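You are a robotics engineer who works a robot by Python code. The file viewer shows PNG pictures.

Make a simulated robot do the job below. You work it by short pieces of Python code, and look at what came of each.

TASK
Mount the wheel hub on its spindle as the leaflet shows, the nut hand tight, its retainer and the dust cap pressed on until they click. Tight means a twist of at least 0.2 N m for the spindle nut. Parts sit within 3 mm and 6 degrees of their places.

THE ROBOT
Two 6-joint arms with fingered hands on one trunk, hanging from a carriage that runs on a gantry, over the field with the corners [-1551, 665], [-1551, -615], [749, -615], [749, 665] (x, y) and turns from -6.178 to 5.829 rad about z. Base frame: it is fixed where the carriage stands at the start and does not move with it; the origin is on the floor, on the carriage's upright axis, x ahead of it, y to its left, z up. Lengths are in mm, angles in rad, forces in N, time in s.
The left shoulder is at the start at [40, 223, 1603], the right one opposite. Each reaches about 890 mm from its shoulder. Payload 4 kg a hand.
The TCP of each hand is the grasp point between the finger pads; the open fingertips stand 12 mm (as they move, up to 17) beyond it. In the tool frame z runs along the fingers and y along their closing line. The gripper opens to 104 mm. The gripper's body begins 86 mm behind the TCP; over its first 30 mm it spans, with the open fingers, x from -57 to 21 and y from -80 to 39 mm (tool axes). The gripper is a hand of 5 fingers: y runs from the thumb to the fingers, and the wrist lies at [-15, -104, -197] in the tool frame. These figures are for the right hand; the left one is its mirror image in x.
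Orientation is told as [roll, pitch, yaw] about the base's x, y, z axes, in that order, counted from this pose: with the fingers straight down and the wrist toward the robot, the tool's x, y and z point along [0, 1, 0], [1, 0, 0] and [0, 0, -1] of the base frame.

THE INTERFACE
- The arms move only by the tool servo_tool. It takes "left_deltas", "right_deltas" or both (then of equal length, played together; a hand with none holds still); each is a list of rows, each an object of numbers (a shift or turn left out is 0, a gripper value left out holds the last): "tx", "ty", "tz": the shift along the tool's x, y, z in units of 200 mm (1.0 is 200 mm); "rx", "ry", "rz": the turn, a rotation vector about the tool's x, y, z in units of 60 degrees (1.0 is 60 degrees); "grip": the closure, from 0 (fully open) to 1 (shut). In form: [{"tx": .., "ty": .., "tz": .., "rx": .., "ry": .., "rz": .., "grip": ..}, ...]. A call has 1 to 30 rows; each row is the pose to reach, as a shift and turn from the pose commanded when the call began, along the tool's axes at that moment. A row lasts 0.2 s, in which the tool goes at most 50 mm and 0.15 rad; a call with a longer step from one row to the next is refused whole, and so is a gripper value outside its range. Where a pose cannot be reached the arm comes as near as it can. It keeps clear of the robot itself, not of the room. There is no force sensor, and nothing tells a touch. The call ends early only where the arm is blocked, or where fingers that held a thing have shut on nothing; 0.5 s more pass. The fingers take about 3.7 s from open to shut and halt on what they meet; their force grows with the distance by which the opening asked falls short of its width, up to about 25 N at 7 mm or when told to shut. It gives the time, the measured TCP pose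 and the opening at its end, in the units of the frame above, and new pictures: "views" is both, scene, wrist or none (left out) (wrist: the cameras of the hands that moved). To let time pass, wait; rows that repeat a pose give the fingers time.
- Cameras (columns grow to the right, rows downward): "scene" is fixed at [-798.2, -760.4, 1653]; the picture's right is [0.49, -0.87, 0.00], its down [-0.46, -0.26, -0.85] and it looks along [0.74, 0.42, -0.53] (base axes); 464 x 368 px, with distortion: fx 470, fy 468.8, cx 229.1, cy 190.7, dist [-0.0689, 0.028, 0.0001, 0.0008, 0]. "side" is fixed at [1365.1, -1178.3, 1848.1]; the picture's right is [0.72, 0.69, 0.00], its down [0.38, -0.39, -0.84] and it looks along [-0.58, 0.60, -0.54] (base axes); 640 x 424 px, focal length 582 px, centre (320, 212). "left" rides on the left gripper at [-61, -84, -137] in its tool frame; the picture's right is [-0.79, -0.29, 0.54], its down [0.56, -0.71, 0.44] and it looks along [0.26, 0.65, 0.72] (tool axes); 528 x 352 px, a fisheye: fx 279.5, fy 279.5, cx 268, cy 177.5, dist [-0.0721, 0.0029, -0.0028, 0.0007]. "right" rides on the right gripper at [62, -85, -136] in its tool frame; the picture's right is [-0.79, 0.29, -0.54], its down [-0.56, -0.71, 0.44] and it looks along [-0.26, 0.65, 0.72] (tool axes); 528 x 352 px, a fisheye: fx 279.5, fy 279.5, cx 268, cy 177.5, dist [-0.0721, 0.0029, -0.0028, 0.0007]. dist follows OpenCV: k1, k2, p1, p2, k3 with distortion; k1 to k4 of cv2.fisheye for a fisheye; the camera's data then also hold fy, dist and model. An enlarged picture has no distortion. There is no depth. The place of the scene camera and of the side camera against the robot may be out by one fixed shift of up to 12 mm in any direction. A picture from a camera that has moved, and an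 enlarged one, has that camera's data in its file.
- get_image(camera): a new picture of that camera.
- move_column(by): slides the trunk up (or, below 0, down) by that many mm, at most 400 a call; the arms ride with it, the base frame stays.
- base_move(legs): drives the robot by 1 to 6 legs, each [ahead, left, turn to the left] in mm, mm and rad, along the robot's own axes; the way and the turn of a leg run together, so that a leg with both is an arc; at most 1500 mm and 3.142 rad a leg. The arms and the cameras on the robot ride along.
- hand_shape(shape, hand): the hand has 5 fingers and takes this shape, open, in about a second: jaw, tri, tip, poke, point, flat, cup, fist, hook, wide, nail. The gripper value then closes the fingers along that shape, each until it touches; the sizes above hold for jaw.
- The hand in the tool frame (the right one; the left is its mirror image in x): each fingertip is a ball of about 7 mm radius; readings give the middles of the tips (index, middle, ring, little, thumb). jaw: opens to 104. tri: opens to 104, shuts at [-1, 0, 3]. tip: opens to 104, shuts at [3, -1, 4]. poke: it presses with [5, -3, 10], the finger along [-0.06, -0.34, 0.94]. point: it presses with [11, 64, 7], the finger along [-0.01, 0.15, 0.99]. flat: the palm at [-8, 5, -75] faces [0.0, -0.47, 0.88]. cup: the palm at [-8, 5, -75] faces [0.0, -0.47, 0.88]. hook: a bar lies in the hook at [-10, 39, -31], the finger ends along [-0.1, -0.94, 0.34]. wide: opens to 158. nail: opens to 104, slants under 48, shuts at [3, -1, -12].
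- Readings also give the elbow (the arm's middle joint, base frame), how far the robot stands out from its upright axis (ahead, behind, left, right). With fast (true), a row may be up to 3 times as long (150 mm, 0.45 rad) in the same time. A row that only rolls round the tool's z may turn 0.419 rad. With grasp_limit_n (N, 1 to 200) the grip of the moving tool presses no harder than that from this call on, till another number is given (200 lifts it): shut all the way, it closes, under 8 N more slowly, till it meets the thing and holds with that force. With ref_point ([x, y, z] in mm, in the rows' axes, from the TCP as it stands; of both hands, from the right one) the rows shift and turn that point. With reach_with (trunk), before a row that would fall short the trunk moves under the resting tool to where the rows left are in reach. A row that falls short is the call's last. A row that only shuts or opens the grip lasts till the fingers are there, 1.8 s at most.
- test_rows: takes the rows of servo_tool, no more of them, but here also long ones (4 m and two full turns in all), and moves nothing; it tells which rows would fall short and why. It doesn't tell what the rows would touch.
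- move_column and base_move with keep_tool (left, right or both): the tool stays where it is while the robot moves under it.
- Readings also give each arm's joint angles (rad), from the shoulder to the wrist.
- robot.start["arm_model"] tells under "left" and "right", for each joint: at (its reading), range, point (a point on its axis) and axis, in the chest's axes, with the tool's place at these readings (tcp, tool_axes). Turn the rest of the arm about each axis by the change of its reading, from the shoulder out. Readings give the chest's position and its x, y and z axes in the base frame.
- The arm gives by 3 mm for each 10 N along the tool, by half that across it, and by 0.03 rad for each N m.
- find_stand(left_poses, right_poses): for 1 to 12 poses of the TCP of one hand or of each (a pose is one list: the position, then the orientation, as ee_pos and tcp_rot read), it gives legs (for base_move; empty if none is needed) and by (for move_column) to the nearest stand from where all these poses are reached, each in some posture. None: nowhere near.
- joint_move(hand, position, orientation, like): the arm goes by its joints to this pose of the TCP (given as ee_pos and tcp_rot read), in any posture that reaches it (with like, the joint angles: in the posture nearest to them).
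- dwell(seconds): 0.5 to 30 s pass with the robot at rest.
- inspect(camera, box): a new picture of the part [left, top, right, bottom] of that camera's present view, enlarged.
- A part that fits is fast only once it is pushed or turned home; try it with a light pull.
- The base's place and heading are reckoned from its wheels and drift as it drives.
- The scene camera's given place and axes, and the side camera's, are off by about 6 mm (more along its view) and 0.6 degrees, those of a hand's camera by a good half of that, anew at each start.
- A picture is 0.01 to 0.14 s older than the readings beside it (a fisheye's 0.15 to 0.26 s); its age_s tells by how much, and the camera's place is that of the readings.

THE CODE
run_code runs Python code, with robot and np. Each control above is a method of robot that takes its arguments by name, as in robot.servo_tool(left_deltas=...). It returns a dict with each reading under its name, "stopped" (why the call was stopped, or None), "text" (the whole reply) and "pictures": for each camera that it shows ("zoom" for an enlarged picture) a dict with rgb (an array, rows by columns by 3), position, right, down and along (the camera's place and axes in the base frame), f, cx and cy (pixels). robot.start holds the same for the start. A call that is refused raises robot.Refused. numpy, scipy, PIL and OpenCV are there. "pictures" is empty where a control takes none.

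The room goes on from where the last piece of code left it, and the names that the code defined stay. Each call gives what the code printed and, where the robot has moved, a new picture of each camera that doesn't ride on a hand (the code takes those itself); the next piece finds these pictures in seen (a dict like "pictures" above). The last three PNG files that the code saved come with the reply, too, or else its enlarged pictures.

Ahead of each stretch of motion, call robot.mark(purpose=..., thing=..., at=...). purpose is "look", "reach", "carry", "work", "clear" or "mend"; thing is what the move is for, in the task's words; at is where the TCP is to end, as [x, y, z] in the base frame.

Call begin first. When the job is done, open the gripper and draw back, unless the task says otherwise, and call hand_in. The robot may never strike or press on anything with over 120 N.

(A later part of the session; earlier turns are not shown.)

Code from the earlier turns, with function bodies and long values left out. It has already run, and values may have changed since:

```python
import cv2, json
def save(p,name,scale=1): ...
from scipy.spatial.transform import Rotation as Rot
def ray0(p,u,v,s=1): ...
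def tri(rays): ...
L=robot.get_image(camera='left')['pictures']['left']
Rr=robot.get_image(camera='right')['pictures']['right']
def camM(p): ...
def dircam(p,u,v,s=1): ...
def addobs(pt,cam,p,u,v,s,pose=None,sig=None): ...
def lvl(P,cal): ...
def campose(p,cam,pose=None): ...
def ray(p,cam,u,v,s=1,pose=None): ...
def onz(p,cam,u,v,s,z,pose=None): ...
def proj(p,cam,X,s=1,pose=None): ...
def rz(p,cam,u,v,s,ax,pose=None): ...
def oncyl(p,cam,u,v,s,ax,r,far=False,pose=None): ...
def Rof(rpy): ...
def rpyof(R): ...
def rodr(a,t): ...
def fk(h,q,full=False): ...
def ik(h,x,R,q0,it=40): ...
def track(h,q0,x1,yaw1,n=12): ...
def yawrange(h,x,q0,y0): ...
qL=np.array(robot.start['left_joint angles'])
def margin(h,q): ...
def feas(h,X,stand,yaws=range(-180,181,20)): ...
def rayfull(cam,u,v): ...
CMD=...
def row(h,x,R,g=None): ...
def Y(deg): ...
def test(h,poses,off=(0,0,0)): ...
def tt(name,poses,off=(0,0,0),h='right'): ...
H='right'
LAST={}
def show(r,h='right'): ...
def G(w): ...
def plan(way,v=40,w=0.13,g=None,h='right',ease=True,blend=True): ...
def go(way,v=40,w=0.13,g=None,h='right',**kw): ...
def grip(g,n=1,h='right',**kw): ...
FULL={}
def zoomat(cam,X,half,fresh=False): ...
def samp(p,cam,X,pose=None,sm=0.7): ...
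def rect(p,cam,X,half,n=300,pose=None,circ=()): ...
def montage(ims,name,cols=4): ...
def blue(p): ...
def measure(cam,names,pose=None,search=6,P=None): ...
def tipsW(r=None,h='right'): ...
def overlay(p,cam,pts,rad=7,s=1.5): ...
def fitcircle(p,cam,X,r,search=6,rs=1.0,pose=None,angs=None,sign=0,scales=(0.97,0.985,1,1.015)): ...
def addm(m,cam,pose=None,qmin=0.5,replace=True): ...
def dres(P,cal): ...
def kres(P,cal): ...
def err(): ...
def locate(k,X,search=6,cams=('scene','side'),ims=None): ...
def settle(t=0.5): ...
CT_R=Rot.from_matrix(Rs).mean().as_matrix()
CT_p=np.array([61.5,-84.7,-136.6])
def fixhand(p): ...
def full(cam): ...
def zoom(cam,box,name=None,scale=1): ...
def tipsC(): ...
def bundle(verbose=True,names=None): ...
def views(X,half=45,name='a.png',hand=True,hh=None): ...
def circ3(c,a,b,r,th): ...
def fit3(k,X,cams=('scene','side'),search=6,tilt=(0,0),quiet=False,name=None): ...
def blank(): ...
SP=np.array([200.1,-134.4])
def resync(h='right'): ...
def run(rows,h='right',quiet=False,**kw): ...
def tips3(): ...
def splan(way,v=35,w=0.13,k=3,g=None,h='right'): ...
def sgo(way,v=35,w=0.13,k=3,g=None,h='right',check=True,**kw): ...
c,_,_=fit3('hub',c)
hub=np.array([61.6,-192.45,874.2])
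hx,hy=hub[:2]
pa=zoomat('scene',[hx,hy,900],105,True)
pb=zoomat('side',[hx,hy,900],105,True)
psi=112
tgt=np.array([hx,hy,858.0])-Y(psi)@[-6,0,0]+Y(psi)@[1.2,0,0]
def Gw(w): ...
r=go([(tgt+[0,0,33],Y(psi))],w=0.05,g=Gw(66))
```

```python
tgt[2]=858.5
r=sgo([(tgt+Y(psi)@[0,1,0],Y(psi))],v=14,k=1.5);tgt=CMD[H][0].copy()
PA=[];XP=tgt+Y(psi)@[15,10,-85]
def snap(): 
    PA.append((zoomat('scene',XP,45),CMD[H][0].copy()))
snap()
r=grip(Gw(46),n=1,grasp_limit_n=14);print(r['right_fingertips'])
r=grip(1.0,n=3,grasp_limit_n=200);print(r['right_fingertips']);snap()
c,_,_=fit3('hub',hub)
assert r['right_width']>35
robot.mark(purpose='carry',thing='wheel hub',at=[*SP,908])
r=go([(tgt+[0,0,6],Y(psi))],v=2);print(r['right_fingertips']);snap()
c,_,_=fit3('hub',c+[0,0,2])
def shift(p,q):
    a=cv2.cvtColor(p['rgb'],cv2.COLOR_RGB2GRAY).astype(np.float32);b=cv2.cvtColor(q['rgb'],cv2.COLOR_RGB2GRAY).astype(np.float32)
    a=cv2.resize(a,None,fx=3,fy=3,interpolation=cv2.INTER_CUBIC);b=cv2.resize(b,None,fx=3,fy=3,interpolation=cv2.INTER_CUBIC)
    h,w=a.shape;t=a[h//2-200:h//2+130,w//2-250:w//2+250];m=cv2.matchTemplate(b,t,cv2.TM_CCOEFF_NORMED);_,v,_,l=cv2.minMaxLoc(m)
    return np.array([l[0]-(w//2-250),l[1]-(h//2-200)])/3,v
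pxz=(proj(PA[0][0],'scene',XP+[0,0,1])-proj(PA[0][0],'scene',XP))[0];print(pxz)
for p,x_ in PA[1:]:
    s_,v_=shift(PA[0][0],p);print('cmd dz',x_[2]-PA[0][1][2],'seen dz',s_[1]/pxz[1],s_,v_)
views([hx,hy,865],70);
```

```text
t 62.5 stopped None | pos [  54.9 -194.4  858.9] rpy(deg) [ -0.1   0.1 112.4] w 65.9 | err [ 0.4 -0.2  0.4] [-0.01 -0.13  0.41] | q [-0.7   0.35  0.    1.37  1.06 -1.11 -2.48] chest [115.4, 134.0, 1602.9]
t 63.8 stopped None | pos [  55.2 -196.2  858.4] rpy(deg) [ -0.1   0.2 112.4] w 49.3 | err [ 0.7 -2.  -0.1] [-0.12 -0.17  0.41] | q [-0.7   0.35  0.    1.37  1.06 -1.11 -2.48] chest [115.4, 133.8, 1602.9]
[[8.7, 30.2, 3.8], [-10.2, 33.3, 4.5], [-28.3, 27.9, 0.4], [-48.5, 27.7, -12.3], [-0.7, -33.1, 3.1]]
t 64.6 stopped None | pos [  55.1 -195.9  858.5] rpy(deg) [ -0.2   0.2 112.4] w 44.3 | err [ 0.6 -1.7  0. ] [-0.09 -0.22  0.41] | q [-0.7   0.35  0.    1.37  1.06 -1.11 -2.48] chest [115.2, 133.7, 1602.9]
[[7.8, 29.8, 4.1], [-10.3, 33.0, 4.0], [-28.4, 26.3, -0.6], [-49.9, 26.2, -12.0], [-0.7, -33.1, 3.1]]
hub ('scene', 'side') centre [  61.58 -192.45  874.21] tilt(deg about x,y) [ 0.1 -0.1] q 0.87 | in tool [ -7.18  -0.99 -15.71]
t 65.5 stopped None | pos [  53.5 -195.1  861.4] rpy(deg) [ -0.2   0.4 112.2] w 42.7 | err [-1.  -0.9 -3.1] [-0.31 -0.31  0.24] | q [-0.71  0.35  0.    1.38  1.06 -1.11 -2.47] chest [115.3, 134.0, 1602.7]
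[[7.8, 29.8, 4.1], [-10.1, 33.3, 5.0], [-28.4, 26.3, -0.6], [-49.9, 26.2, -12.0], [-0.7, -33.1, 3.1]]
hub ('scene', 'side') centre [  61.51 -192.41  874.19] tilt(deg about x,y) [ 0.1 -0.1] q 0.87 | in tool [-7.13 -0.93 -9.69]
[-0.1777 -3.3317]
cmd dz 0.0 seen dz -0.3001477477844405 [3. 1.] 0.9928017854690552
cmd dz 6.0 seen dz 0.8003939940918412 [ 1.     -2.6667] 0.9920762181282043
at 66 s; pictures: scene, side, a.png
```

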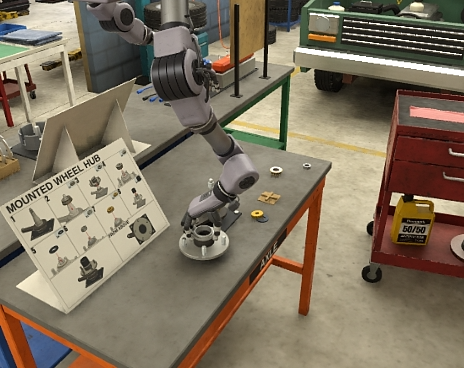

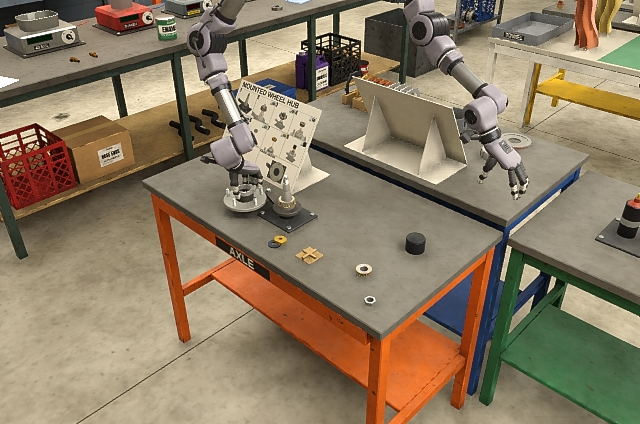

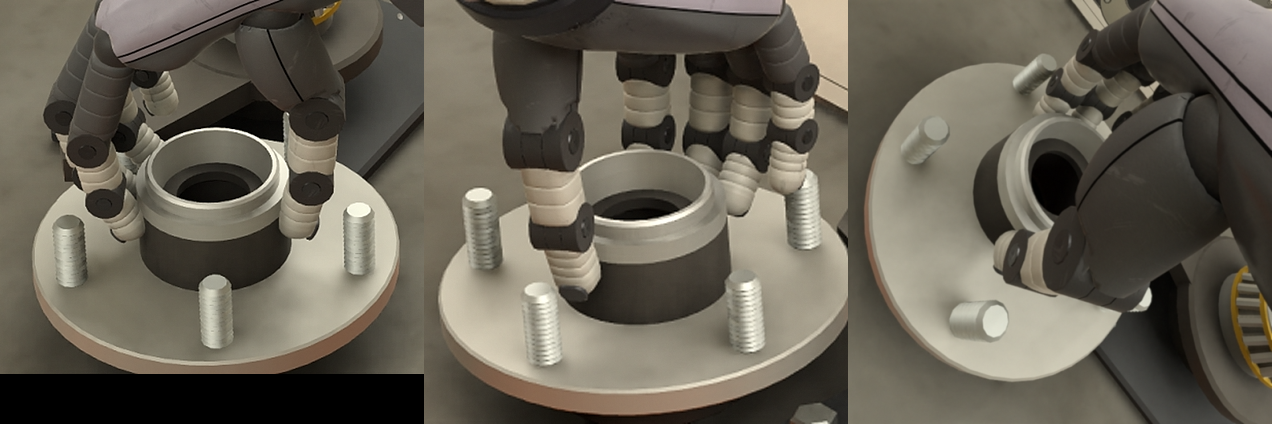

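```python
r=go([(tgt+[0,0,14],Y(psi))],v=2.5);print(r['right_fingertips']);snap()
c,_,_=fit3('hub',c+[0,0,4],search=9)
settle(0.8);snap()
c,_,_=fit3('hub',c);fit3('hub',c,('right',))
for p,x_ in PA[1:]:
    s_,v_=shift(PA[0][0],p);print('cmd dz',x_[2]-PA[0][1][2],'seen dz',s_[1]/pxz[1],s_,v_)
views([hx,hy,865],80);
```

```text
t 66.8 stopped None | pos [  53.  -195.7  869.4] rpy(deg) [  0.1   0.3 112.3] w 42.8 | err [-1.5 -1.5 -3.1] [-0.31 -0.    0.3 ] | q [-0.74  0.36  0.    1.43  1.06 -1.12 -2.44] chest [115.1, 133.9, 1602.9]
[[7.8, 29.8, 4.1], [-10.1, 33.3, 5.0], [-28.4, 26.3, -0.6], [-49.9, 26.2, -12.0], [1.2, -32.8, 2.6]]
hub ('scene', 'side') centre [  60.91 -192.06  874.22] tilt(deg about x,y) [ 0.1 -0.1] q 0.86 | in tool [-6.71 -0.38 -1.72]
t 67.6 stopped None | pos [  53.  -195.7  869.7] rpy(deg) [  0.1   0.3 112.3] w 42.8 | err [-1.5 -1.5 -2.8] [-0.31 -0.    0.3 ] | q [-0.74  0.36  0.    1.43  1.06 -1.12 -2.44] chest [115.1, 133.9, 1602.9]
hub ('scene', 'side') centre [  60.87 -192.05  874.19] tilt(deg about x,y) [ 0.1 -0.1] q 0.85 | in tool [-6.67 -0.36 -1.69]
hub ('right',) centre [  61.39 -191.51  876.57] tilt(deg about x,y) [0.3 0.1] q 0.54 | in tool [-7.36 -0.05 -4.07]
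cmd dz 0.0 seen dz -0.3001477477844405 [3. 1.] 0.9928017854690552
cmd dz 6.0 seen dz 0.8003939940918412 [ 1.     -2.6667] 0.9920762181282043
cmd dz 14.0 seen dz 8.804333935010252 [ -4.6667 -29.3333] 0.9823174476623535
cmd dz 14.0 seen dz 9.304580181317654 [ -4.6667 -31.    ] 0.9822437763214111
at 68 s; pictures: scene, side, a.png
```

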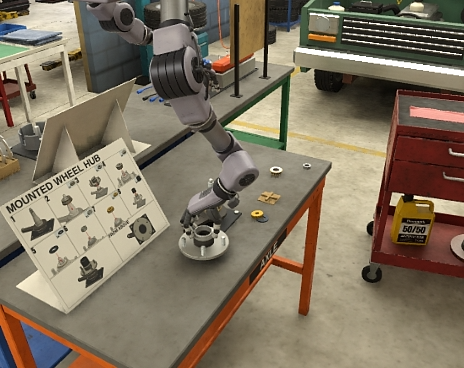

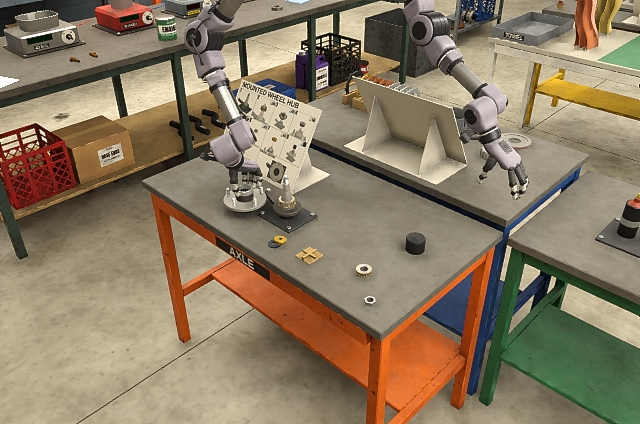

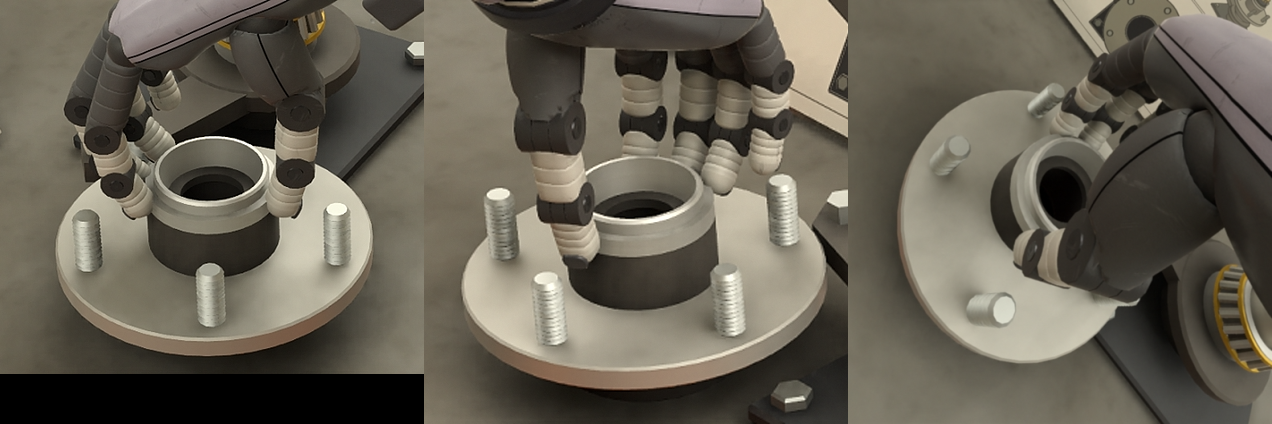

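```python
def onz_full(cam,u,v,z):
    o,d=rayfull(cam,u,v);return o+d*(z-o[2])/d[2]
print('leaflet bottom',onz_full('scene',169,224,800),onz_full('scene',66,313,800),'top',onz_full('scene',121,139,1064),onz_full('scene',0,207,1064))
print('table edge',onz_full('scene',331,163,800),onz_full('side',382,333,800),onz_full('side',143,181,800),onz_full('side',503,233,800))
def Rz(a): return Rot.from_euler('z',a,degrees=True).as_matrix()
TIPF={'right':np.array([-10,106,-19.]),'left':np.array([10,106,-19.])}
def fpose(h,C,th,r,z,pitch=8):
    """flat hand lying along direction th from C; its middle fingertip r from C at height z"""
    R=Rof([0,-np.radians(pitch),np.radians(th+180)]);tip=np.array([C[0]+r*np.cos(np.radians(th)),C[1]+r*np.sin(np.radians(th)),z])
    return tip-R@TIPF[h],R
B0=np.array([115.3,134.0,0])
def tohere(pose,B,hd,dz=0):
    x,R=pose;M=Rz(-hd);return B0+M@(x-np.r_[B,0])-[0,0,dz],M@R
HB=np.array([45,-228.])
def seq(h,th0,th1):
    a=0 if h=='right' else -180
    return [fpose(h,SP,th0+a,90,985),fpose(h,HB,th0+a,90,900),fpose(h,HB,th0+a,88,811),fpose(h,HB,th0+a,48,811),fpose(h,HB,th0+a,48,985),fpose(h,SP,th1+a,48,985),fpose(h,SP,th1+a,48,860),fpose(h,SP,th1+a,90,865),fpose(h,SP,th1+a,90,985)]
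for B,hd,dz in [((239,94),-113,-80),((200,80),-105,-80),((160,80),-95,-80),((130,80),-85,-80),((115,70),-75,-80),((160,80),-95,-120),((130,80),-85,-120)]:
    rows={h:[row(h,*tohere(p,B,hd,dz)) for p in seq(h,158,162)] for h in('right','left')}
    t_=robot.test_rows(right_deltas=rows['right'],left_deltas=rows['left'])['text']
    print(B,hd,dz,[l[:150] for l in t_.split('\n') if 'fingertips' not in l])
blank()
```

```text
leaflet bottom [122.6891 -26.0853 800.    ] [-302.4704  -21.4272  800.    ] top [ 108.694   109.3454 1064.    ] [-299.6096  119.6989 1064.    ]
table edge [ 737.7195 -333.3557  800.    ] [ 748.7656 -329.931   800.    ] [-339.8239 -332.3305  800.    ] [748.5583 260.6394 800.    ]
(239, 94) -113 -80 ['left hand would fall short: row 1, 2, 3, 4, 5, 6, 7, 8, 9 (row 1: joint 4 at its end (1 is at the shoulder); short by 447.0 mm and 1.553 rad; another ', 'right hand would fall short: row 3 (row 3: the arm is stretched; short by 13.0 mm and 0.0 rad; another posture of the arm reaches the last pose; with ']
(200, 80) -105 -80 ['left hand would fall short: row 1, 2, 3, 4, 5, 6, 7, 8, 9 (row 1: joint 4 at its end (1 is at the shoulder); short by 441.0 mm and 1.693 rad; another ', "right hand would fall short: row 6 (row 6: the arm would meet the robot's body; short by 4.0 mm and 0.0 rad; another posture of the arm reaches the la"]
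(160, 80) -95 -80 ['left hand would fall short: row 1, 2, 3, 4, 5, 6, 7, 8, 9 (row 1: joint 4 at its end (1 is at the shoulder); short by 408.0 mm and 1.868 rad; another ', "right hand would fall short: row 6, 7 (row 6: the arm would meet the robot's body; short by 20.0 mm and 0.0 rad; another posture of the arm reaches th"]
(130, 80) -85 -80 ['left hand would fall short: row 1, 2, 3, 4, 5, 6, 7, 8, 9 (row 1: joint 4 at its end (1 is at the shoulder); short by 363.0 mm and 2.042 rad; another ', "right hand would fall short: row 6, 7 (row 6: the arm would meet the robot's body; short by 29.0 mm and 0.017 rad; another posture of the arm reaches "]
(115, 70) -75 -80 ['left hand would fall short: row 1, 2, 3, 4, 5, 6, 7, 8, 9 (row 1: joint 4 at its end (1 is at the shoulder); short by 321.0 mm and 2.217 rad; another ', "right hand would fall short: row 6, 7 (row 6: the arm would meet the robot's body; short by 27.0 mm and 0.017 rad; another posture of the arm reaches "]
(160, 80) -95 -120 ['left hand would fall short: row 1, 2, 3, 4, 5, 6, 7, 8, 9 (row 1: joint 4 at its end (1 is at the shoulder); short by 415.0 mm and 1.868 rad; another ', "right hand would fall short: row 6, 7 (row 6: the arm would meet the robot's body; short by 28.0 mm and 0.017 rad; another posture of the arm reaches "]
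(130, 80) -85 -120 ['left hand would fall short: row 1, 2, 3, 4, 5, 6, 7, 8, 9 (row 1: joint 4 at its end (1 is at the shoulder); short by 371.0 mm and 2.042 rad; another ', "right hand would fall short: row 6, 7 (row 6: the arm would meet the robot's body; short by 39.0 mm and 0.017 rad; another posture of the arm reaches "]
at 68 s; pictures: scene, side, z.png
```

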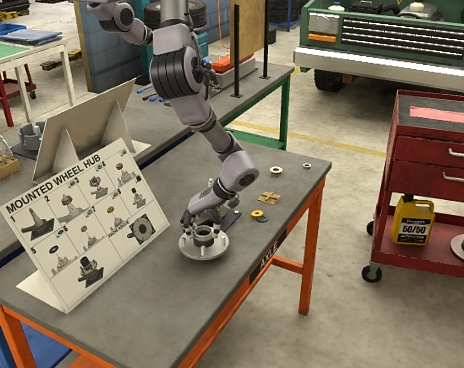

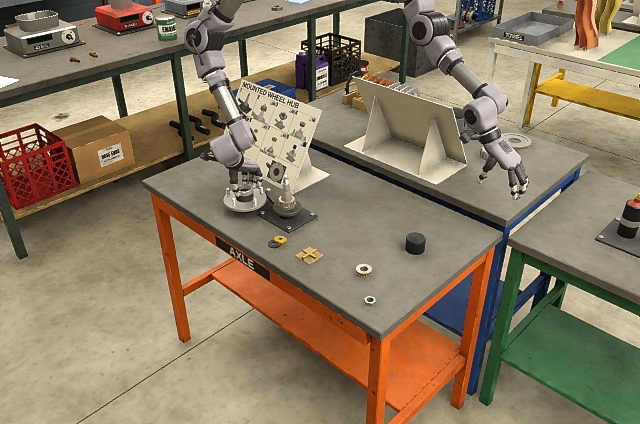

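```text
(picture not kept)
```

```python
Mir=np.diag([1,-1,1.]);MirT=np.diag([-1,1,1.])
def mirror(p): return B0+Mir@(p[0]-B0),Mir@p[1]@MirT
for B,hd,dz in [((239,94),-113,-110),((220,100),-105,-110),((190,100),-95,-110),((160,110),-90,-110),((130,110),-80,-110)]:
    a=test('right',[tohere(p,B,hd,dz) for p in seq('right',158,162)]).split('\n')[0][:130]
    b=test('right',[mirror(tohere(p,B,hd,dz)) for p in seq('left',158,162)]).split('\n')[0][:130]
    print(B,hd,dz,'\n  R',a,'\n  L',b)
    for h in('right','left'):
        q=np.array([0,0.4,0,1.5,0.8,-1,-1.4]) if h=='right' else np.array([0,0.4,0,1.5,-0.8,-1,1.4]);Q=[]
        for p in seq(h,158,162):
            x,R=tohere(p,B,hd,dz);q,e,sv=ik(h,x-B0-[0,0,1603],R,q);Q.append(np.r_[q,e,sv])
        Q=np.array(Q);print('   ',h,Q.min(0).round(2),Q.max(0).round(2))
blank()
```

```text
(239, 94) -113 -110 
  R every row is in reach 
  L every row is in reach
    right [-0.44 -0.19  0.    0.75  0.62 -1.79 -2.07  0.    0.15] [ 0.28  0.25  0.    2.13  1.04 -1.31 -1.44  0.    0.45]
    left [-0.57  0.06  0.    0.56 -2.23  1.08  0.88  0.    0.2 ] [ 0.2   0.64  0.    1.78 -1.68  1.49  1.5   0.    0.47]
(220, 100) -105 -110 
  R every row is in reach 
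  L right hand would fall short: row 5 (row 5: the arm would meet the robot's body; short by 24.0 mm and 0.0 rad; another posture of t
    right [-0.56 -0.14  0.    1.    0.67 -1.66 -1.94  0.    0.24] [ 0.08  0.36  0.    2.2   1.16 -1.26 -1.33  0.    0.43]
    left [-0.43 -0.21  0.    0.77  0.58 -1.78 -1.99  0.    0.18] [ 0.3   0.45  0.    2.1   1.18 -1.24 -1.45  0.    0.44]
(190, 100) -95 -110 
  R every row is in reach 
  L right hand would fall short: row 5, 6, 7 (row 5: the arm would meet the robot's body; short by 149.0 mm and 0.0 rad; another postu
    right [-0.73 -0.13  0.    1.22  0.67 -1.49 -1.82  0.    0.29] [-0.15  0.51  0.    2.26  1.29 -1.12 -1.21  0.    0.41]
    left [-0.26 -0.31  0.    0.36  0.47 -1.85 -2.13  0.    0.02] [ 0.51  0.31  0.    2.    1.1  -1.16 -1.56  0.02  0.44]
(160, 110) -90 -110 
  R right hand would fall short: row 6, 7 (row 6: the arm would meet the robot's body; short by 11.0 mm and 0.0 rad; another posture o 
  L right hand would fall short: row 3, 4, 5, 6, 7 (row 3: the arm is stretched; short by 23.0 mm and 0.0 rad; another posture of the 
    right [-0.76 -0.22  0.    1.3   0.61 -1.44 -1.76  0.    0.3 ] [-0.22  0.5   0.    2.28  1.29 -1.04 -1.14  0.    0.4 ]
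    left [-0.06 -0.4   0.    0.03  0.58 -2.01 -3.    0.    0.06] [ 2.97  0.23  0.    1.79  1.86 -1.07 -1.7   4.94  0.41]
(130, 110) -80 -110 
  R right hand would fall short: row 6, 7 (row 6: the arm would meet the robot's body; short by 18.0 mm and 0.0 rad; another posture o 
  L right hand would fall short: row 1, 2, 3, 4, 5, 6, 7, 8, 9 (row 1: joint 5 at its end (1 is at the shoulder); short by 45.0 mm and
    right [-0.88 -0.25  0.    1.42  0.59 -1.28 -1.7   0.    0.26] [-0.39  0.59  0.    2.3   1.4  -0.8  -1.01  0.    0.37]
    left [ 0.12 -0.4   0.    0.03  0.49 -2.01 -3.    0.    0.06] [ 2.97  0.08  0.    1.61  1.7  -1.12 -1.87  4.78  0.43]
at 68 s; pictures: scene, side, z.png
```

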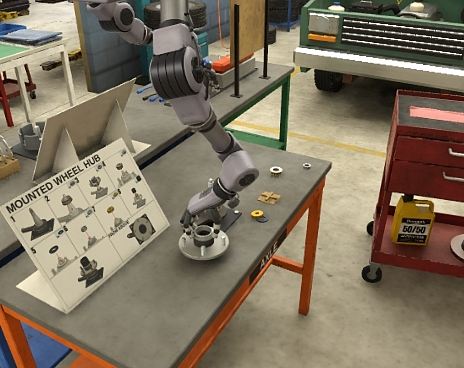

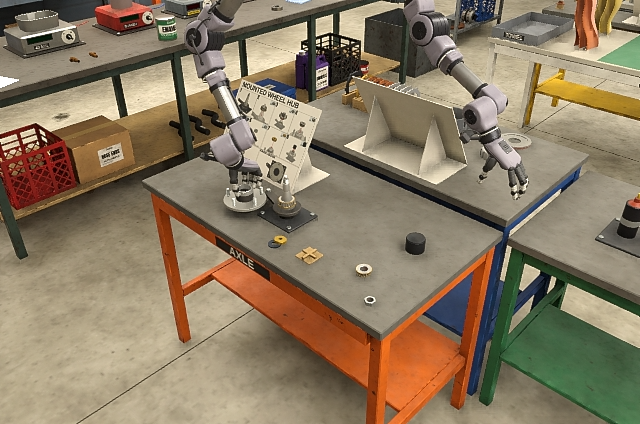

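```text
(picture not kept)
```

```python
def rayfish(p,cam,u,v):
    x=cv2.fisheye.undistortPoints(np.array([[[u,v]]],float),np.array([[p['f'],0,p['cx']],[0,p['fy'],p['cy']],[0,0,1]]),np.array(p['dist'],float))[0,0]
    o,M=campose(p,cam);d=M@np.r_[x,1];return o,d/np.linalg.norm(d)
print('cart',tri([rayfull('scene',397,90),rayfish(Rr,'right',307.5,53.5)]),tri([rayfull('scene',394,124),rayfish(Rr,'right',306,126.5)]))
HB=np.array([65,-232.])
def seq(h,th0,th1):
    a=0 if h=='left' else -180
    return [fpose(h,HB,th0+a,90,985),fpose(h,HB,th0+a,90,900),fpose(h,HB,th0+a,88,811),fpose(h,HB,th0+a,48,811),fpose(h,HB,th0+a,48,990),fpose(h,SP,th1+a,48,990),fpose(h,SP,th1+a,48,855),fpose(h,SP,th1+a,90,865),fpose(h,SP,th1+a,90,985)]
for B,hd,dz in [((6,-456),67,-70),((-10,-470),67,-70),((-30,-460),60,-70),((-50,-440),55,-70),((-90,-410),45,-70),((-30,-460),60,-100)]:
    a=test('right',[tohere(p,B,hd,dz) for p in seq('right',150,158)]).split('\n')[0][:130]
    b=test('right',[mirror(tohere(p,B,hd,dz)) for p in seq('left',150,158)]).split('\n')[0][:130]
    print(B,hd,dz,'\n  R',a,'\n  L',b)
    for h in('right','left'):
        q=np.array([0,0.4,0,1.5,0.8,-1,-1.4]);Q=[]
        for p in seq(h,150,158):
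            x,R=tohere(p,B,hd,dz);q,e,sv=ik(h,x-B0-[0,0,1603],R,q);Q.append(np.r_[q,e,sv])
        Q=np.array(Q);print('   ',h,Q.min(0).round(2),Q.max(0).round(2))
blank()
```

```text
cart (array([1459.9245, -410.6152,  874.7095]), [0.9702530917968339, 0.9702530917971446]) (array([1000.1415, -494.7699,  893.0249]), [0.3583530066646987, 0.3583530066645517])
(6, -456) 67 -70 
  R every row is in reach 
  L every row is in reach
    right [-0.54 -0.09  0.    0.89  0.71 -1.61 -1.99  0.    0.21] [ 0.22  0.29  0.    2.06  1.08 -1.09 -1.49  0.    0.45]
    left [-0.34 -0.11  0.    0.98  0.67 -1.63 -2.15  0.    0.24] [ 0.14  0.32  0.    1.94  1.08 -1.24 -1.52  0.    0.46]
(-10, -470) 67 -70 
  R every row is in reach 
  L every row is in reach
    right [-0.49 -0.05  0.    0.73  0.74 -1.61 -2.06  0.    0.14] [ 0.33  0.3   0.    2.04  1.08 -1.1  -1.47  0.    0.43]
    left [-0.28 -0.13  0.    0.91  0.65 -1.66 -2.15  0.    0.22] [ 0.22  0.27  0.    1.9   1.05 -1.21 -1.52  0.    0.46]
(-30, -460) 60 -70 
  R right hand would fall short: row 7, 8 (row 7: the arm is stretched; short by 6.0 mm and 0.0 rad; another posture of the arm reache 
  L every row is in reach
    right [-0.39 -0.07  0.    0.03  0.72 -1.7  -2.35  0.    0.03] [ 0.71  0.2   0.    1.98  0.97 -1.15 -1.54  0.05  0.43]
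    left [-0.4  -0.08  0.    1.06  0.7  -1.53 -2.07  0.    0.27] [ 0.11  0.34  0.    1.98  1.1  -1.18 -1.43  0.    0.44]
(-50, -440) 55 -70 
  R right hand would fall short: row 7, 8 (row 7: the arm is stretched; short by 22.0 mm and 0.0 rad; another posture of the arm reach 
  L every row is in reach
    right [-0.34 -0.05  0.    0.53  0.74 -1.75 -2.17  0.    0.07] [ 0.5   0.16  0.    1.95  0.91 -1.23 -1.59  0.09  0.44]
    left [-0.51 -0.07  0.    1.17  0.7  -1.47 -2.01  0.    0.3 ] [ 0.02  0.34  0.    2.04  1.08 -1.13 -1.36  0.    0.43]
(-90, -410) 45 -70 
  R right hand would fall short: row 7, 8, 9 (row 7: the arm is stretched; short by 67.0 mm and 0.0 rad; another posture of the arm re 
  L every row is in reach
    right [-0.2  -0.05  0.    0.03  0.69 -1.81 -3.    0.    0.08] [ 2.97  0.41  0.    1.84  0.9  -0.18 -1.71  5.69  0.42]
    left [-0.67 -0.07  0.    1.29  0.67 -1.34 -1.92  0.    0.3 ] [-0.1   0.29  0.    2.11  1.13 -1.01 -1.24  0.    0.41]
(-30, -460) 60 -100 
  R every row is in reach 
  L every row is in reach
    right [-0.4  -0.08  0.    0.76  0.72 -1.76 -2.04  0.    0.16] [ 0.4   0.22  0.    2.09  1.   -1.26 -1.47  0.    0.43]
    left [-0.43 -0.08  0.    1.24  0.69 -1.61 -1.95  0.    0.33] [ 0.05  0.39  0.    2.09  1.13 -1.26 -1.35  0.    0.43]
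at 68 s; pictures: scene, side, z.png
```

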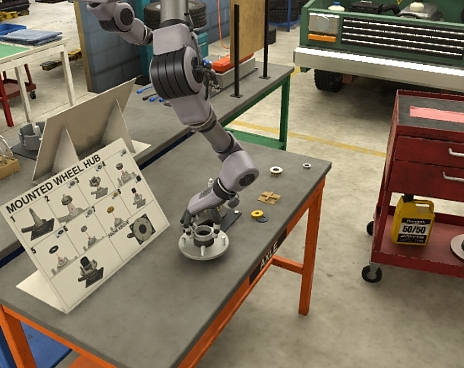

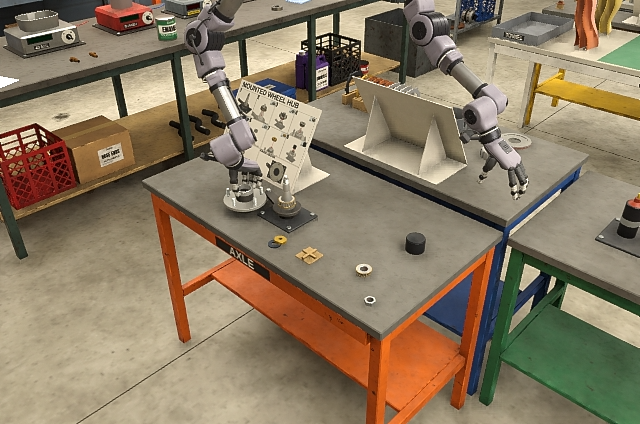

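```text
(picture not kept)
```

```python
HB=np.array([63,-228.]);BA=(5,-455);HA=67
off_=CMD[H][1].T@(np.r_[c[:2],CMD[H][0][2]]-CMD[H][0])
pe=np.r_[HB,CMD[H][0][2]-1.0]-Y(124)@off_
robot.mark(purpose='mend',thing='wheel hub',at=pe.tolist())
r=sgo([(pe,Y(124))],v=9,k=2)
c,_,_=fit3('hub',np.r_[HB,874.2],search=10)
r=run([(pe+[0,0,-3],Y(124),None),(pe+[0,0,-3],Y(124),Gw(66))])
hovR=tohere(fpose('right',HB,-30,92,1020),BA,HA);hovL=tohere(fpose('left',HB,150,92,1020),BA,HA)
print(hovR[0],np.degrees(rpyof(hovR[1])),hovL[0],np.degrees(rpyof(hovL[1])))
qg,e,sv=ik('left',hovL[0]-B0-[0,0,1603],hovL[1],[0,0.4,0,1.5,0.8,-1,-1.4]);print(qg,e)
for s_ in np.linspace(0,1,9):
    x_,R_=fk('left',qL+(qg-qL)*s_);print((x_+[5,-455,1603]).round(0),R_[:,2].round(1))
hub,_,_=fit3('hub',c)
views(hub-[0,0,30],100);
```

```text
t 69.4 stopped None | pos [  57.2 -229.2  869.4] rpy(deg) [ -0.1  -0.1 124. ] w 42.4 | err [-0.1  2.2 -2.1] [ 0.16 -0.03 -0.01] | q [-0.69  0.4   0.    1.38  1.   -1.22 -2.58] chest [115.4, 134.1, 1602.7]
hub ('scene', 'side') centre [  65.82 -219.73  874.2 ] tilt(deg about x,y) [-0.  -0.1] q 0.66 | in tool [-13.63   4.92  -2.7 ]
t 71.2 stopped None | pos [  56.3 -232.   869.5] rpy(deg) [ -0.1  -0.2 123.8] w 66.6 | err [-1.  -0.6  1. ] [ 0.17  0.05 -0.18] | q [-0.68  0.4   0.    1.37  1.   -1.22 -2.58] chest [115.5, 133.7, 1602.7]
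[313.3094 -22.3503 986.4326] [ 0. -8. 83.] [360.6737 363.401  986.4326] [  0.  -8. -97.]
[-0.2847  0.2831  0.      1.7406  1.0568 -1.5374 -1.7093] 1.035188708523525e-06
[ 625. -390.  981.] [ 0.  0. -1.]
[ 654. -338.  990.] [ 0.3  0.1 -1. ]
[ 661. -309. 1013.] [ 0.5  0.1 -0.8]
[ 642. -303. 1035.] [ 0.7  0.  -0.7]
[ 597. -311. 1043.] [ 0.8 -0.1 -0.6]
[ 529. -320. 1034.] [ 0.7 -0.3 -0.7]
[ 442. -314. 1013.] [ 0.5 -0.4 -0.8]
[ 346. -282.  992.] [ 0.3 -0.3 -0.9]
[ 250. -226.  986.] [-0.  -0.1 -1. ]
hub ('scene', 'side') centre [  65.81 -220.28  874.22] tilt(deg about x,y) [ 0.1 -0.2] q 0.85 | in tool [-13.32   4.47  -5.72]
at 71 s; pictures: scene, side, a.png
```

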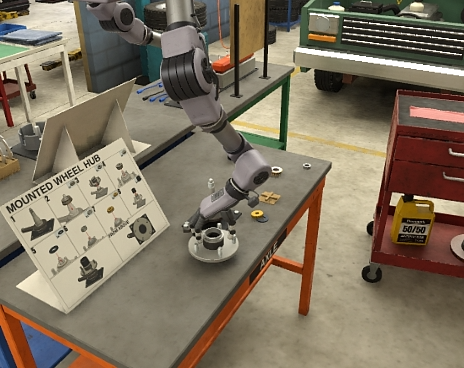

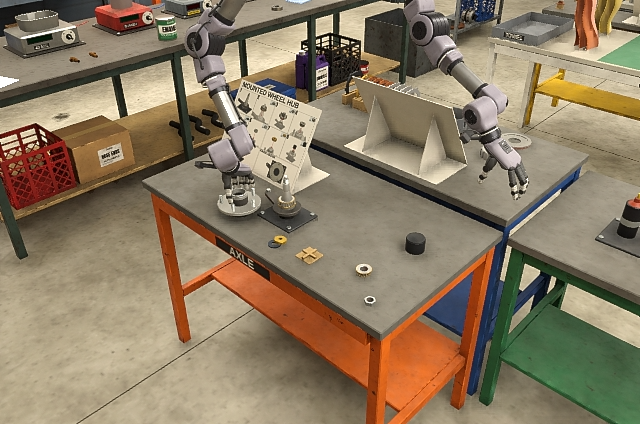

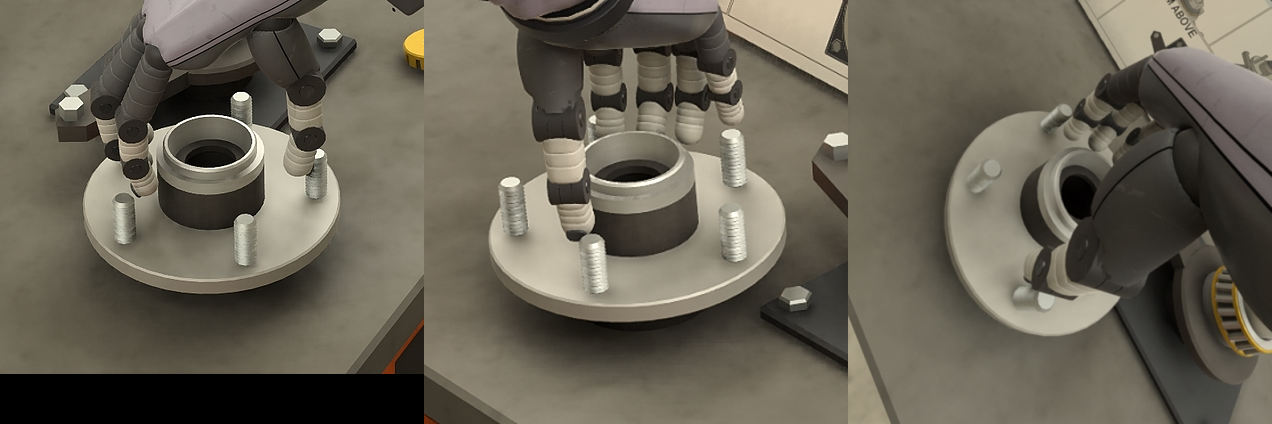

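```python
HB=hub[:2].copy()
hovR=tohere(fpose('right',HB,-30,92,1040),BA,HA);hovL=tohere(fpose('left',HB,150,92,1040),BA,HA)
robot.mark(purpose='reach',thing='wheel hub',at=fpose('right',HB,-30,48,811)[0].tolist())
p_=CMD[H][0]
r=sgo([(p_+[0,0,40],Y(124)),(p_+[50,25,125],Y(115)),hovR],v=42,k=2)
r=robot.hand_shape(shape='flat',hand='right');print(r['right_fingertips'])
r=robot.base_move(legs=[[-105,-610,0]]);print(r['stopped'],r['chest position'],r['chest axes'][0],r['left_ee_pos'],r['time_s'])
cp=np.array(r['chest position'])
goal=hovL[0]-B0+[cp[0],cp[1],0]
r=robot.joint_move(hand='left',position=goal.tolist(),orientation=rpyof(hovL[1]).tolist(),like=qg.tolist());print(r['stopped'],r['time_s'],r['left_ee_pos'],r['left_tcp_rot'],r['left_joint angles'],r['chest position'])
r=robot.hand_shape(shape='flat',hand='left');print(r['left_fingertips']);LAST.update(r)
```

```text
t 74.3 stopped None | pos [ 320.4  -21.3 1005.9] rpy(deg) [ 0.  -7.6 83.3] w 65.4 | err [-1.1  0.6 -0.5] [-0.38  0.05  0.25] | q [-0.5   0.08  0.    1.99  0.85 -1.41 -1.52] chest [115.5, 133.6, 1602.7]
[[14.4, 94.2, -21.5], [-9.1, 99.6, -10.8], [-34.3, 90.7, -17.3], [-60.1, 72.1, -32.0], [45.1, 54.5, -46.7]]
None [12.7, -478.9, 1602.8] [1.0, 0.0056, 0.0] [631.9, -408.7, 980.7] 78.8
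None 82.0 [266.8, -249.7, 1005.9] [0.0, -0.137, -1.689] [-0.279, 0.295, 0.0, 1.806, 1.063, -1.573, -1.649] [12.7, -479.2, 1602.8]
[[-15.7, 93.8, -20.2], [10.1, 100.9, -14.2], [35.0, 91.2, -16.7], [58.2, 70.8, -30.7], [-48.4, 50.6, -44.4]]
at 83 s; pictures: scene, side
```

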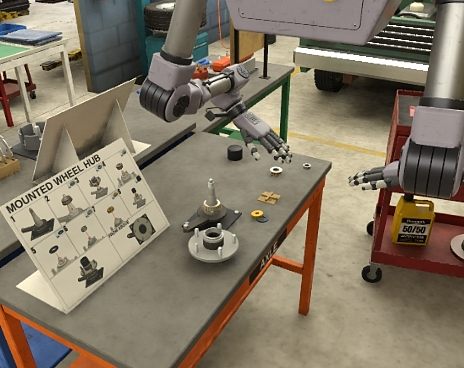

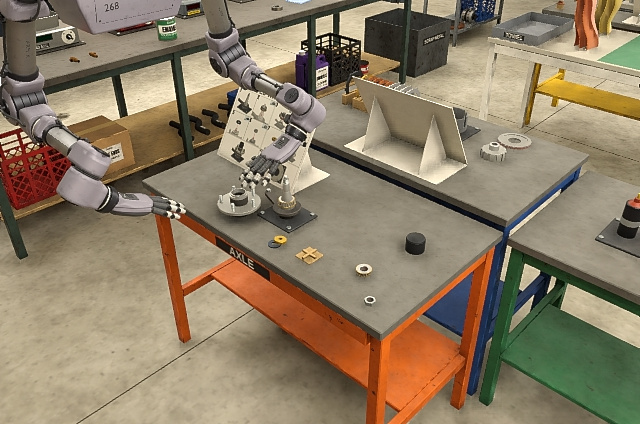

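```python
r=robot.base_move(legs=[[7,26,np.radians(67)-0.0056]]);print(r['stopped'],r['chest position'],r['chest axes'][0],r['time_s'])
r=robot.move_column(by=-70);LAST.update(r);resync('left');resync('right');show(r,'left');show(r,'right')
print(r['left_fingertips']);print(r['right_fingertips'])
TL=tipsW(h='left');TR=tipsW(h='right');print(TL.round(1),TR.round(1))
for c_ in('scene','side'): full(c_)
pa=zoomat('scene',TL[1],50);pb=zoomat('side',TL[1],45);pa2=zoomat('scene',TR[1],50);pb2=zoomat('side',TR[1],45)
montage([overlay(pa,'scene',TL,s=1.2),overlay(pb,'side',TL,s=1)],'a.png');montage([overlay(pa2,'scene',TR,s=1.2),overlay(pb2,'side',TR,s=1)],'b.png')
```

```text
None [4.3, -454.7, 1602.1] [0.3979, 0.9174, 0.0] 86.3
t 87.7 stopped None | pos [-102.7 -130.3  935.4] rpy(deg) [  0.   -8.  -30.5] w 96.0 | err [0. 0. 0.] [0. 0. 0.] | q [-0.28  0.29  0.    1.8   1.06 -1.57 -1.65] chest [5.1, -453.7, 1534.1]
t 87.7 stopped None | pos [ 230.1 -329.3  936.4] rpy(deg) [  0.   -7.7 149.8] w 0.0 | err [0. 0. 0.] [0. 0. 0.] | q [-0.5   0.08  0.    1.99  0.85 -1.41 -1.52] chest [5.1, -453.7, 1534.1]
[[-15.0, 96.5, -25.0], [9.5, 105.9, -19.1], [35.0, 97.2, -24.0], [59.4, 73.0, -33.0], [-41.0, 55.6, -47.1]]
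[[15.2, 96.6, -23.9], [-10.1, 105.8, -19.0], [-35.0, 96.7, -22.9], [-59.0, 73.2, -33.2], [40.4, 56.6, -47.1]]
[[ -30.9 -189.9  973.5]
 [  -9.8 -174.   969. ]
 [  -4.9 -147.3  972.6]
 [ -14.2 -113.5  978.2]
 [ -81.7 -190.3  989.7]] [[ 142.5 -295.8  973. ]
 [ 146.8 -269.1  969.4]
 [ 167.6 -252.4  972. ]
 [ 201.  -244.   979.1]
 [ 166.7 -339.1  990.6]]
at 88 s; pictures: scene, side, a.png, b.png
```

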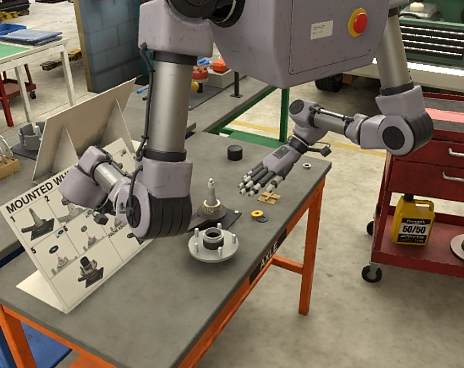

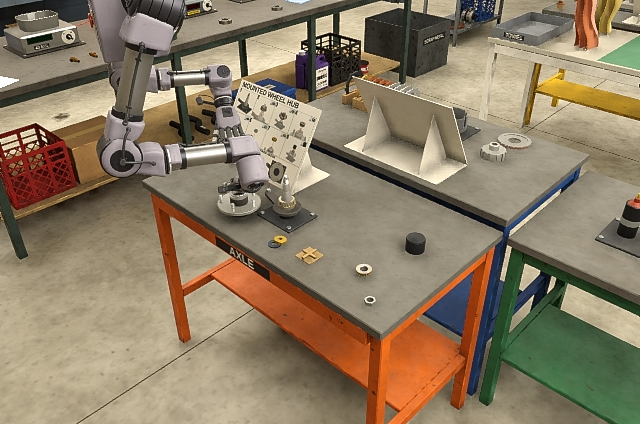

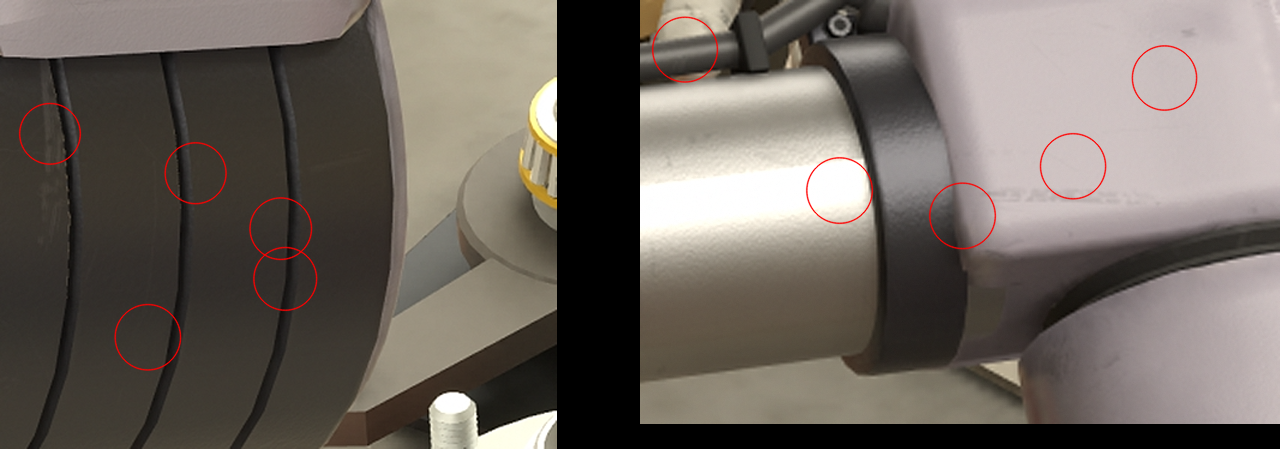

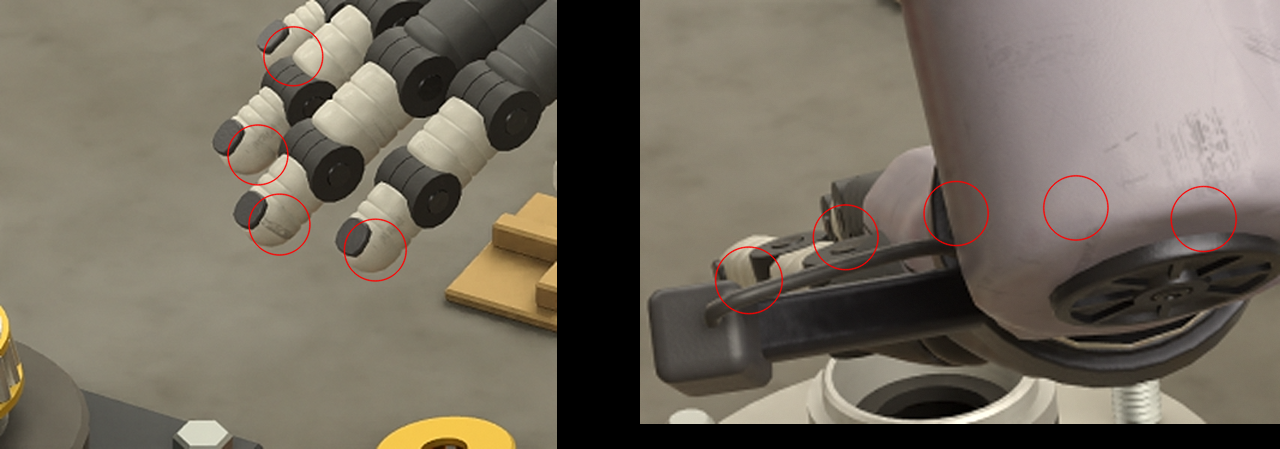

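```python
settle();resync('left');resync('right')
def fixhand(p,h='right'):
    x,R=CMD[h]
    if h=='right': M=R@CT_R;pos=x+R@CT_p
    else: M=R@CTL_R;pos=x+R@CTL_p
    p['position0']=p['position'];p['position']=pos;p['right'],p['down'],p['along']=M.T;return p
CTL_R=Rof(robot.start['left_tcp_rot']).T@camM(L);CTL_p=Rof(robot.start['left_tcp_rot']).T@(L['position']-robot.start['left_ee_pos']);print(CTL_p)
def full(cam):
    p=robot.get_image(camera=cam)['pictures'][cam];FULL[cam]=fixhand(p,cam) if cam in('right','left') else p;return FULL[cam]
def zoom(cam,box,name=None,scale=1):
    p=robot.inspect(camera=cam,box=box)['pictures']['zoom']
    if cam in('right','left'): fixhand(p,cam)
    if name: save(p,name,scale)
    return p
ims=[]
for h in('left','right'):
    m,i=measure(h,['hub'],P={'hub':hub},search=9);ims+=i
montage([FULL['left']['rgb'],FULL['right']['rgb']],'a.png');montage(ims,'b.png')
```

```text
t 88.2 stopped None | pos [ 230.  -329.3  936.2] rpy(deg) [  0.   -7.7 149.8] w 0.0 | err [-0.1  0.  -0.2] [0. 0. 0.] | q [-0.5   0.08  0.    1.99  0.85 -1.4  -1.52] chest [5.1, -453.8, 1534.1]
[ -63.5736  -84.7284 -136.5428]
left hub [ 3.28 -1.81  0.  ] 22.73 0.97
right hub [ 1.15 -3.46  0.  ] 22.42 0.69
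at 88 s; pictures: scene, side, a.png, b.png
```

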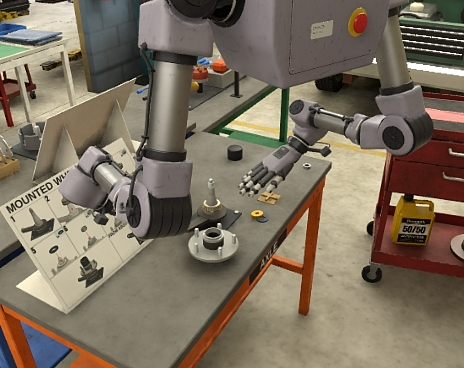

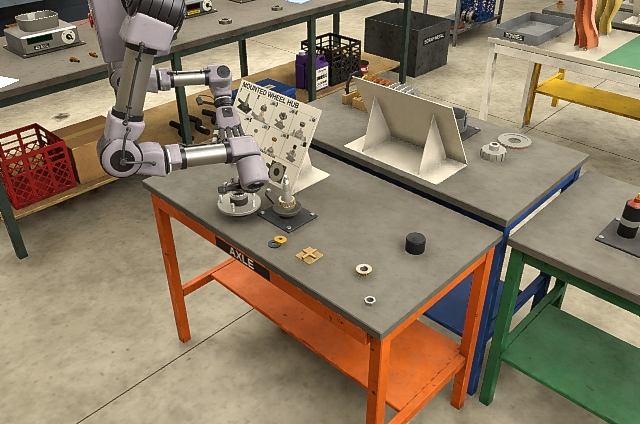

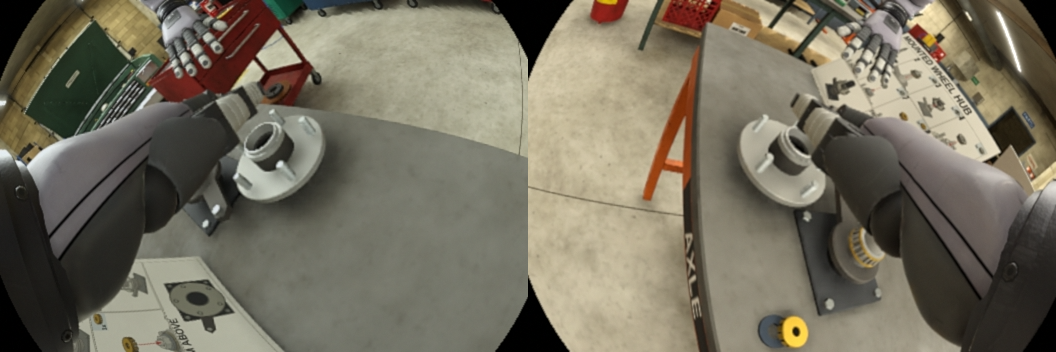

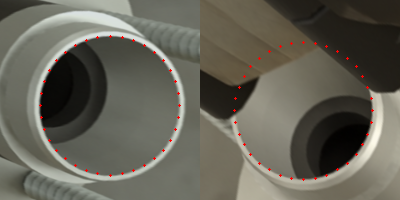

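```python
DR=np.array([2.0,-2.7])
def two(C,th,r,z,pitch=11,dzl=0,dzr=0):
    return fpose('left',np.array(C)+DR,th,r,z+dzl,pitch),fpose('right',np.array(C)+DR,th-180,r,z+dzr,pitch)
def plan2(way,v=30,w=0.1,k=2):
    P=[(tuple(CMD['left']),tuple(CMD['right']))]+[q[0] for q in way];cost=[0]
    for a,b,q in zip(P[:-1],P[1:],way):
        vv=q[1] if len(q)>1 else v
        cost.append(cost[-1]+max([np.linalg.norm(b[j][0]-a[j][0])/vv for j in(0,1)]+[np.linalg.norm(Rot.from_matrix(b[j][1]@a[j][1].T).as_rotvec())/w for j in(0,1)]+[1e-6]))
    T=cost[-1];n=int(np.ceil(T+k-1e-9));out=([],[])
    def at(s,j):
        s=min(max(s,0),T);i=min(max(np.searchsorted(cost,s-1e-12)-1,0),len(P)-2);f=(s-cost[i])/(cost[i+1]-cost[i]);a,b=P[i][j],P[i+1][j]
        return a[0]+(b[0]-a[0])*f,Rot.from_rotvec(f*Rot.from_matrix(b[1]@a[1].T).as_rotvec()).as_matrix()@a[1]
    for s in np.linspace(0,T+k,n+1)[1:]:
        for j in(0,1):
            q=[at(s-d,j) for d in np.linspace(0,k,15)];out[j].append((np.mean([a[0] for a in q],0),Rot.from_matrix([a[1] for a in q]).mean().as_matrix(),None))
    return out
def go2(way,**kw):
    Lr,Rr_=plan2(way,**kw);assert len(Lr)<=30,len(Lr)
    a=dict(left_deltas=[row('left',*c) for c in Lr],right_deltas=[row('right',*c) for c in Rr_])
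    t_=robot.test_rows(**a)['text'].split('\n')[0];assert 'every row' in t_,t_
    r=robot.servo_tool(**a);CMD['left']=list(Lr[-1][:2]);CMD['right']=list(Rr_[-1][:2]);FULL.pop('left',None);FULL.pop('right',None)
    show(r,'left');show(r,'right')
    if r['stopped']: resync('left');resync('right');raise RuntimeError('stopped')
    return r
allp=[two(HB,150,84,813),two(HB,150,45.5,810),two(HB,150,45.5,985),two(SP,150,45.5,985),two(SP,150,45.5,858),two(SP,150,88,865),two(SP,150,88,985)]
print(robot.test_rows(left_deltas=[row('left',*p[0]) for p in allp],right_deltas=[row('right',*p[1]) for p in allp])['text'].split('\n')[0])
r=go2([(two(HB,150,90,835),35),(two(HB,150,84,813),15)]);settle()
TL=tipsW(h='left')-np.r_[DR,0];TR=tipsW(h='right')-np.r_[DR,0]
pa=zoomat('scene',np.r_[HB,825],110);pb=zoomat('side',np.r_[HB,825],110)
montage([overlay(pa,'scene',np.r_[TL,TR],s=1.4),overlay(pb,'side',np.r_[TL,TR],s=1.1)],'a.png')
montage([zoomat('left',TL[0],45,True)['rgb'],zoomat('right',TR[0],45,True)['rgb']],'b.png')
```

```text
every row is in reach
t 90.3 stopped None | pos [ -98.5 -139.7  776. ] rpy(deg) [  0.1 -10.9 -30.2] w 96.0 | err [-1.6 -0.3  1.9] [ 0.08  0.02 -0.18] | q [ 0.05  0.17  0.    0.87  1.05 -1.31 -2.22] chest [5.0, -453.9, 1534.1]
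t 90.3 stopped None | pos [ 221.9 -322.6  774.7] rpy(deg) [  0.1 -10.8 149.8] w 0.0 | err [-0.6  1.3  0.6] [-0.18 -0.09 -0.21] | q [-0.21  0.06  0.    1.18  1.03 -1.12 -1.99] chest [5.0, -453.9, 1534.1]
t 90.8 stopped None | pos [ 221.8 -322.4  775. ] rpy(deg) [  0.1 -10.8 149.8] w 0.0 | err [-0.7  1.5  0.9] [-0.18 -0.09 -0.21] | q [-0.21  0.06  0.    1.18  1.03 -1.12 -1.99] chest [5.1, -453.8, 1534.1]
at 91 s; pictures: scene, side, a.png, b.png
```

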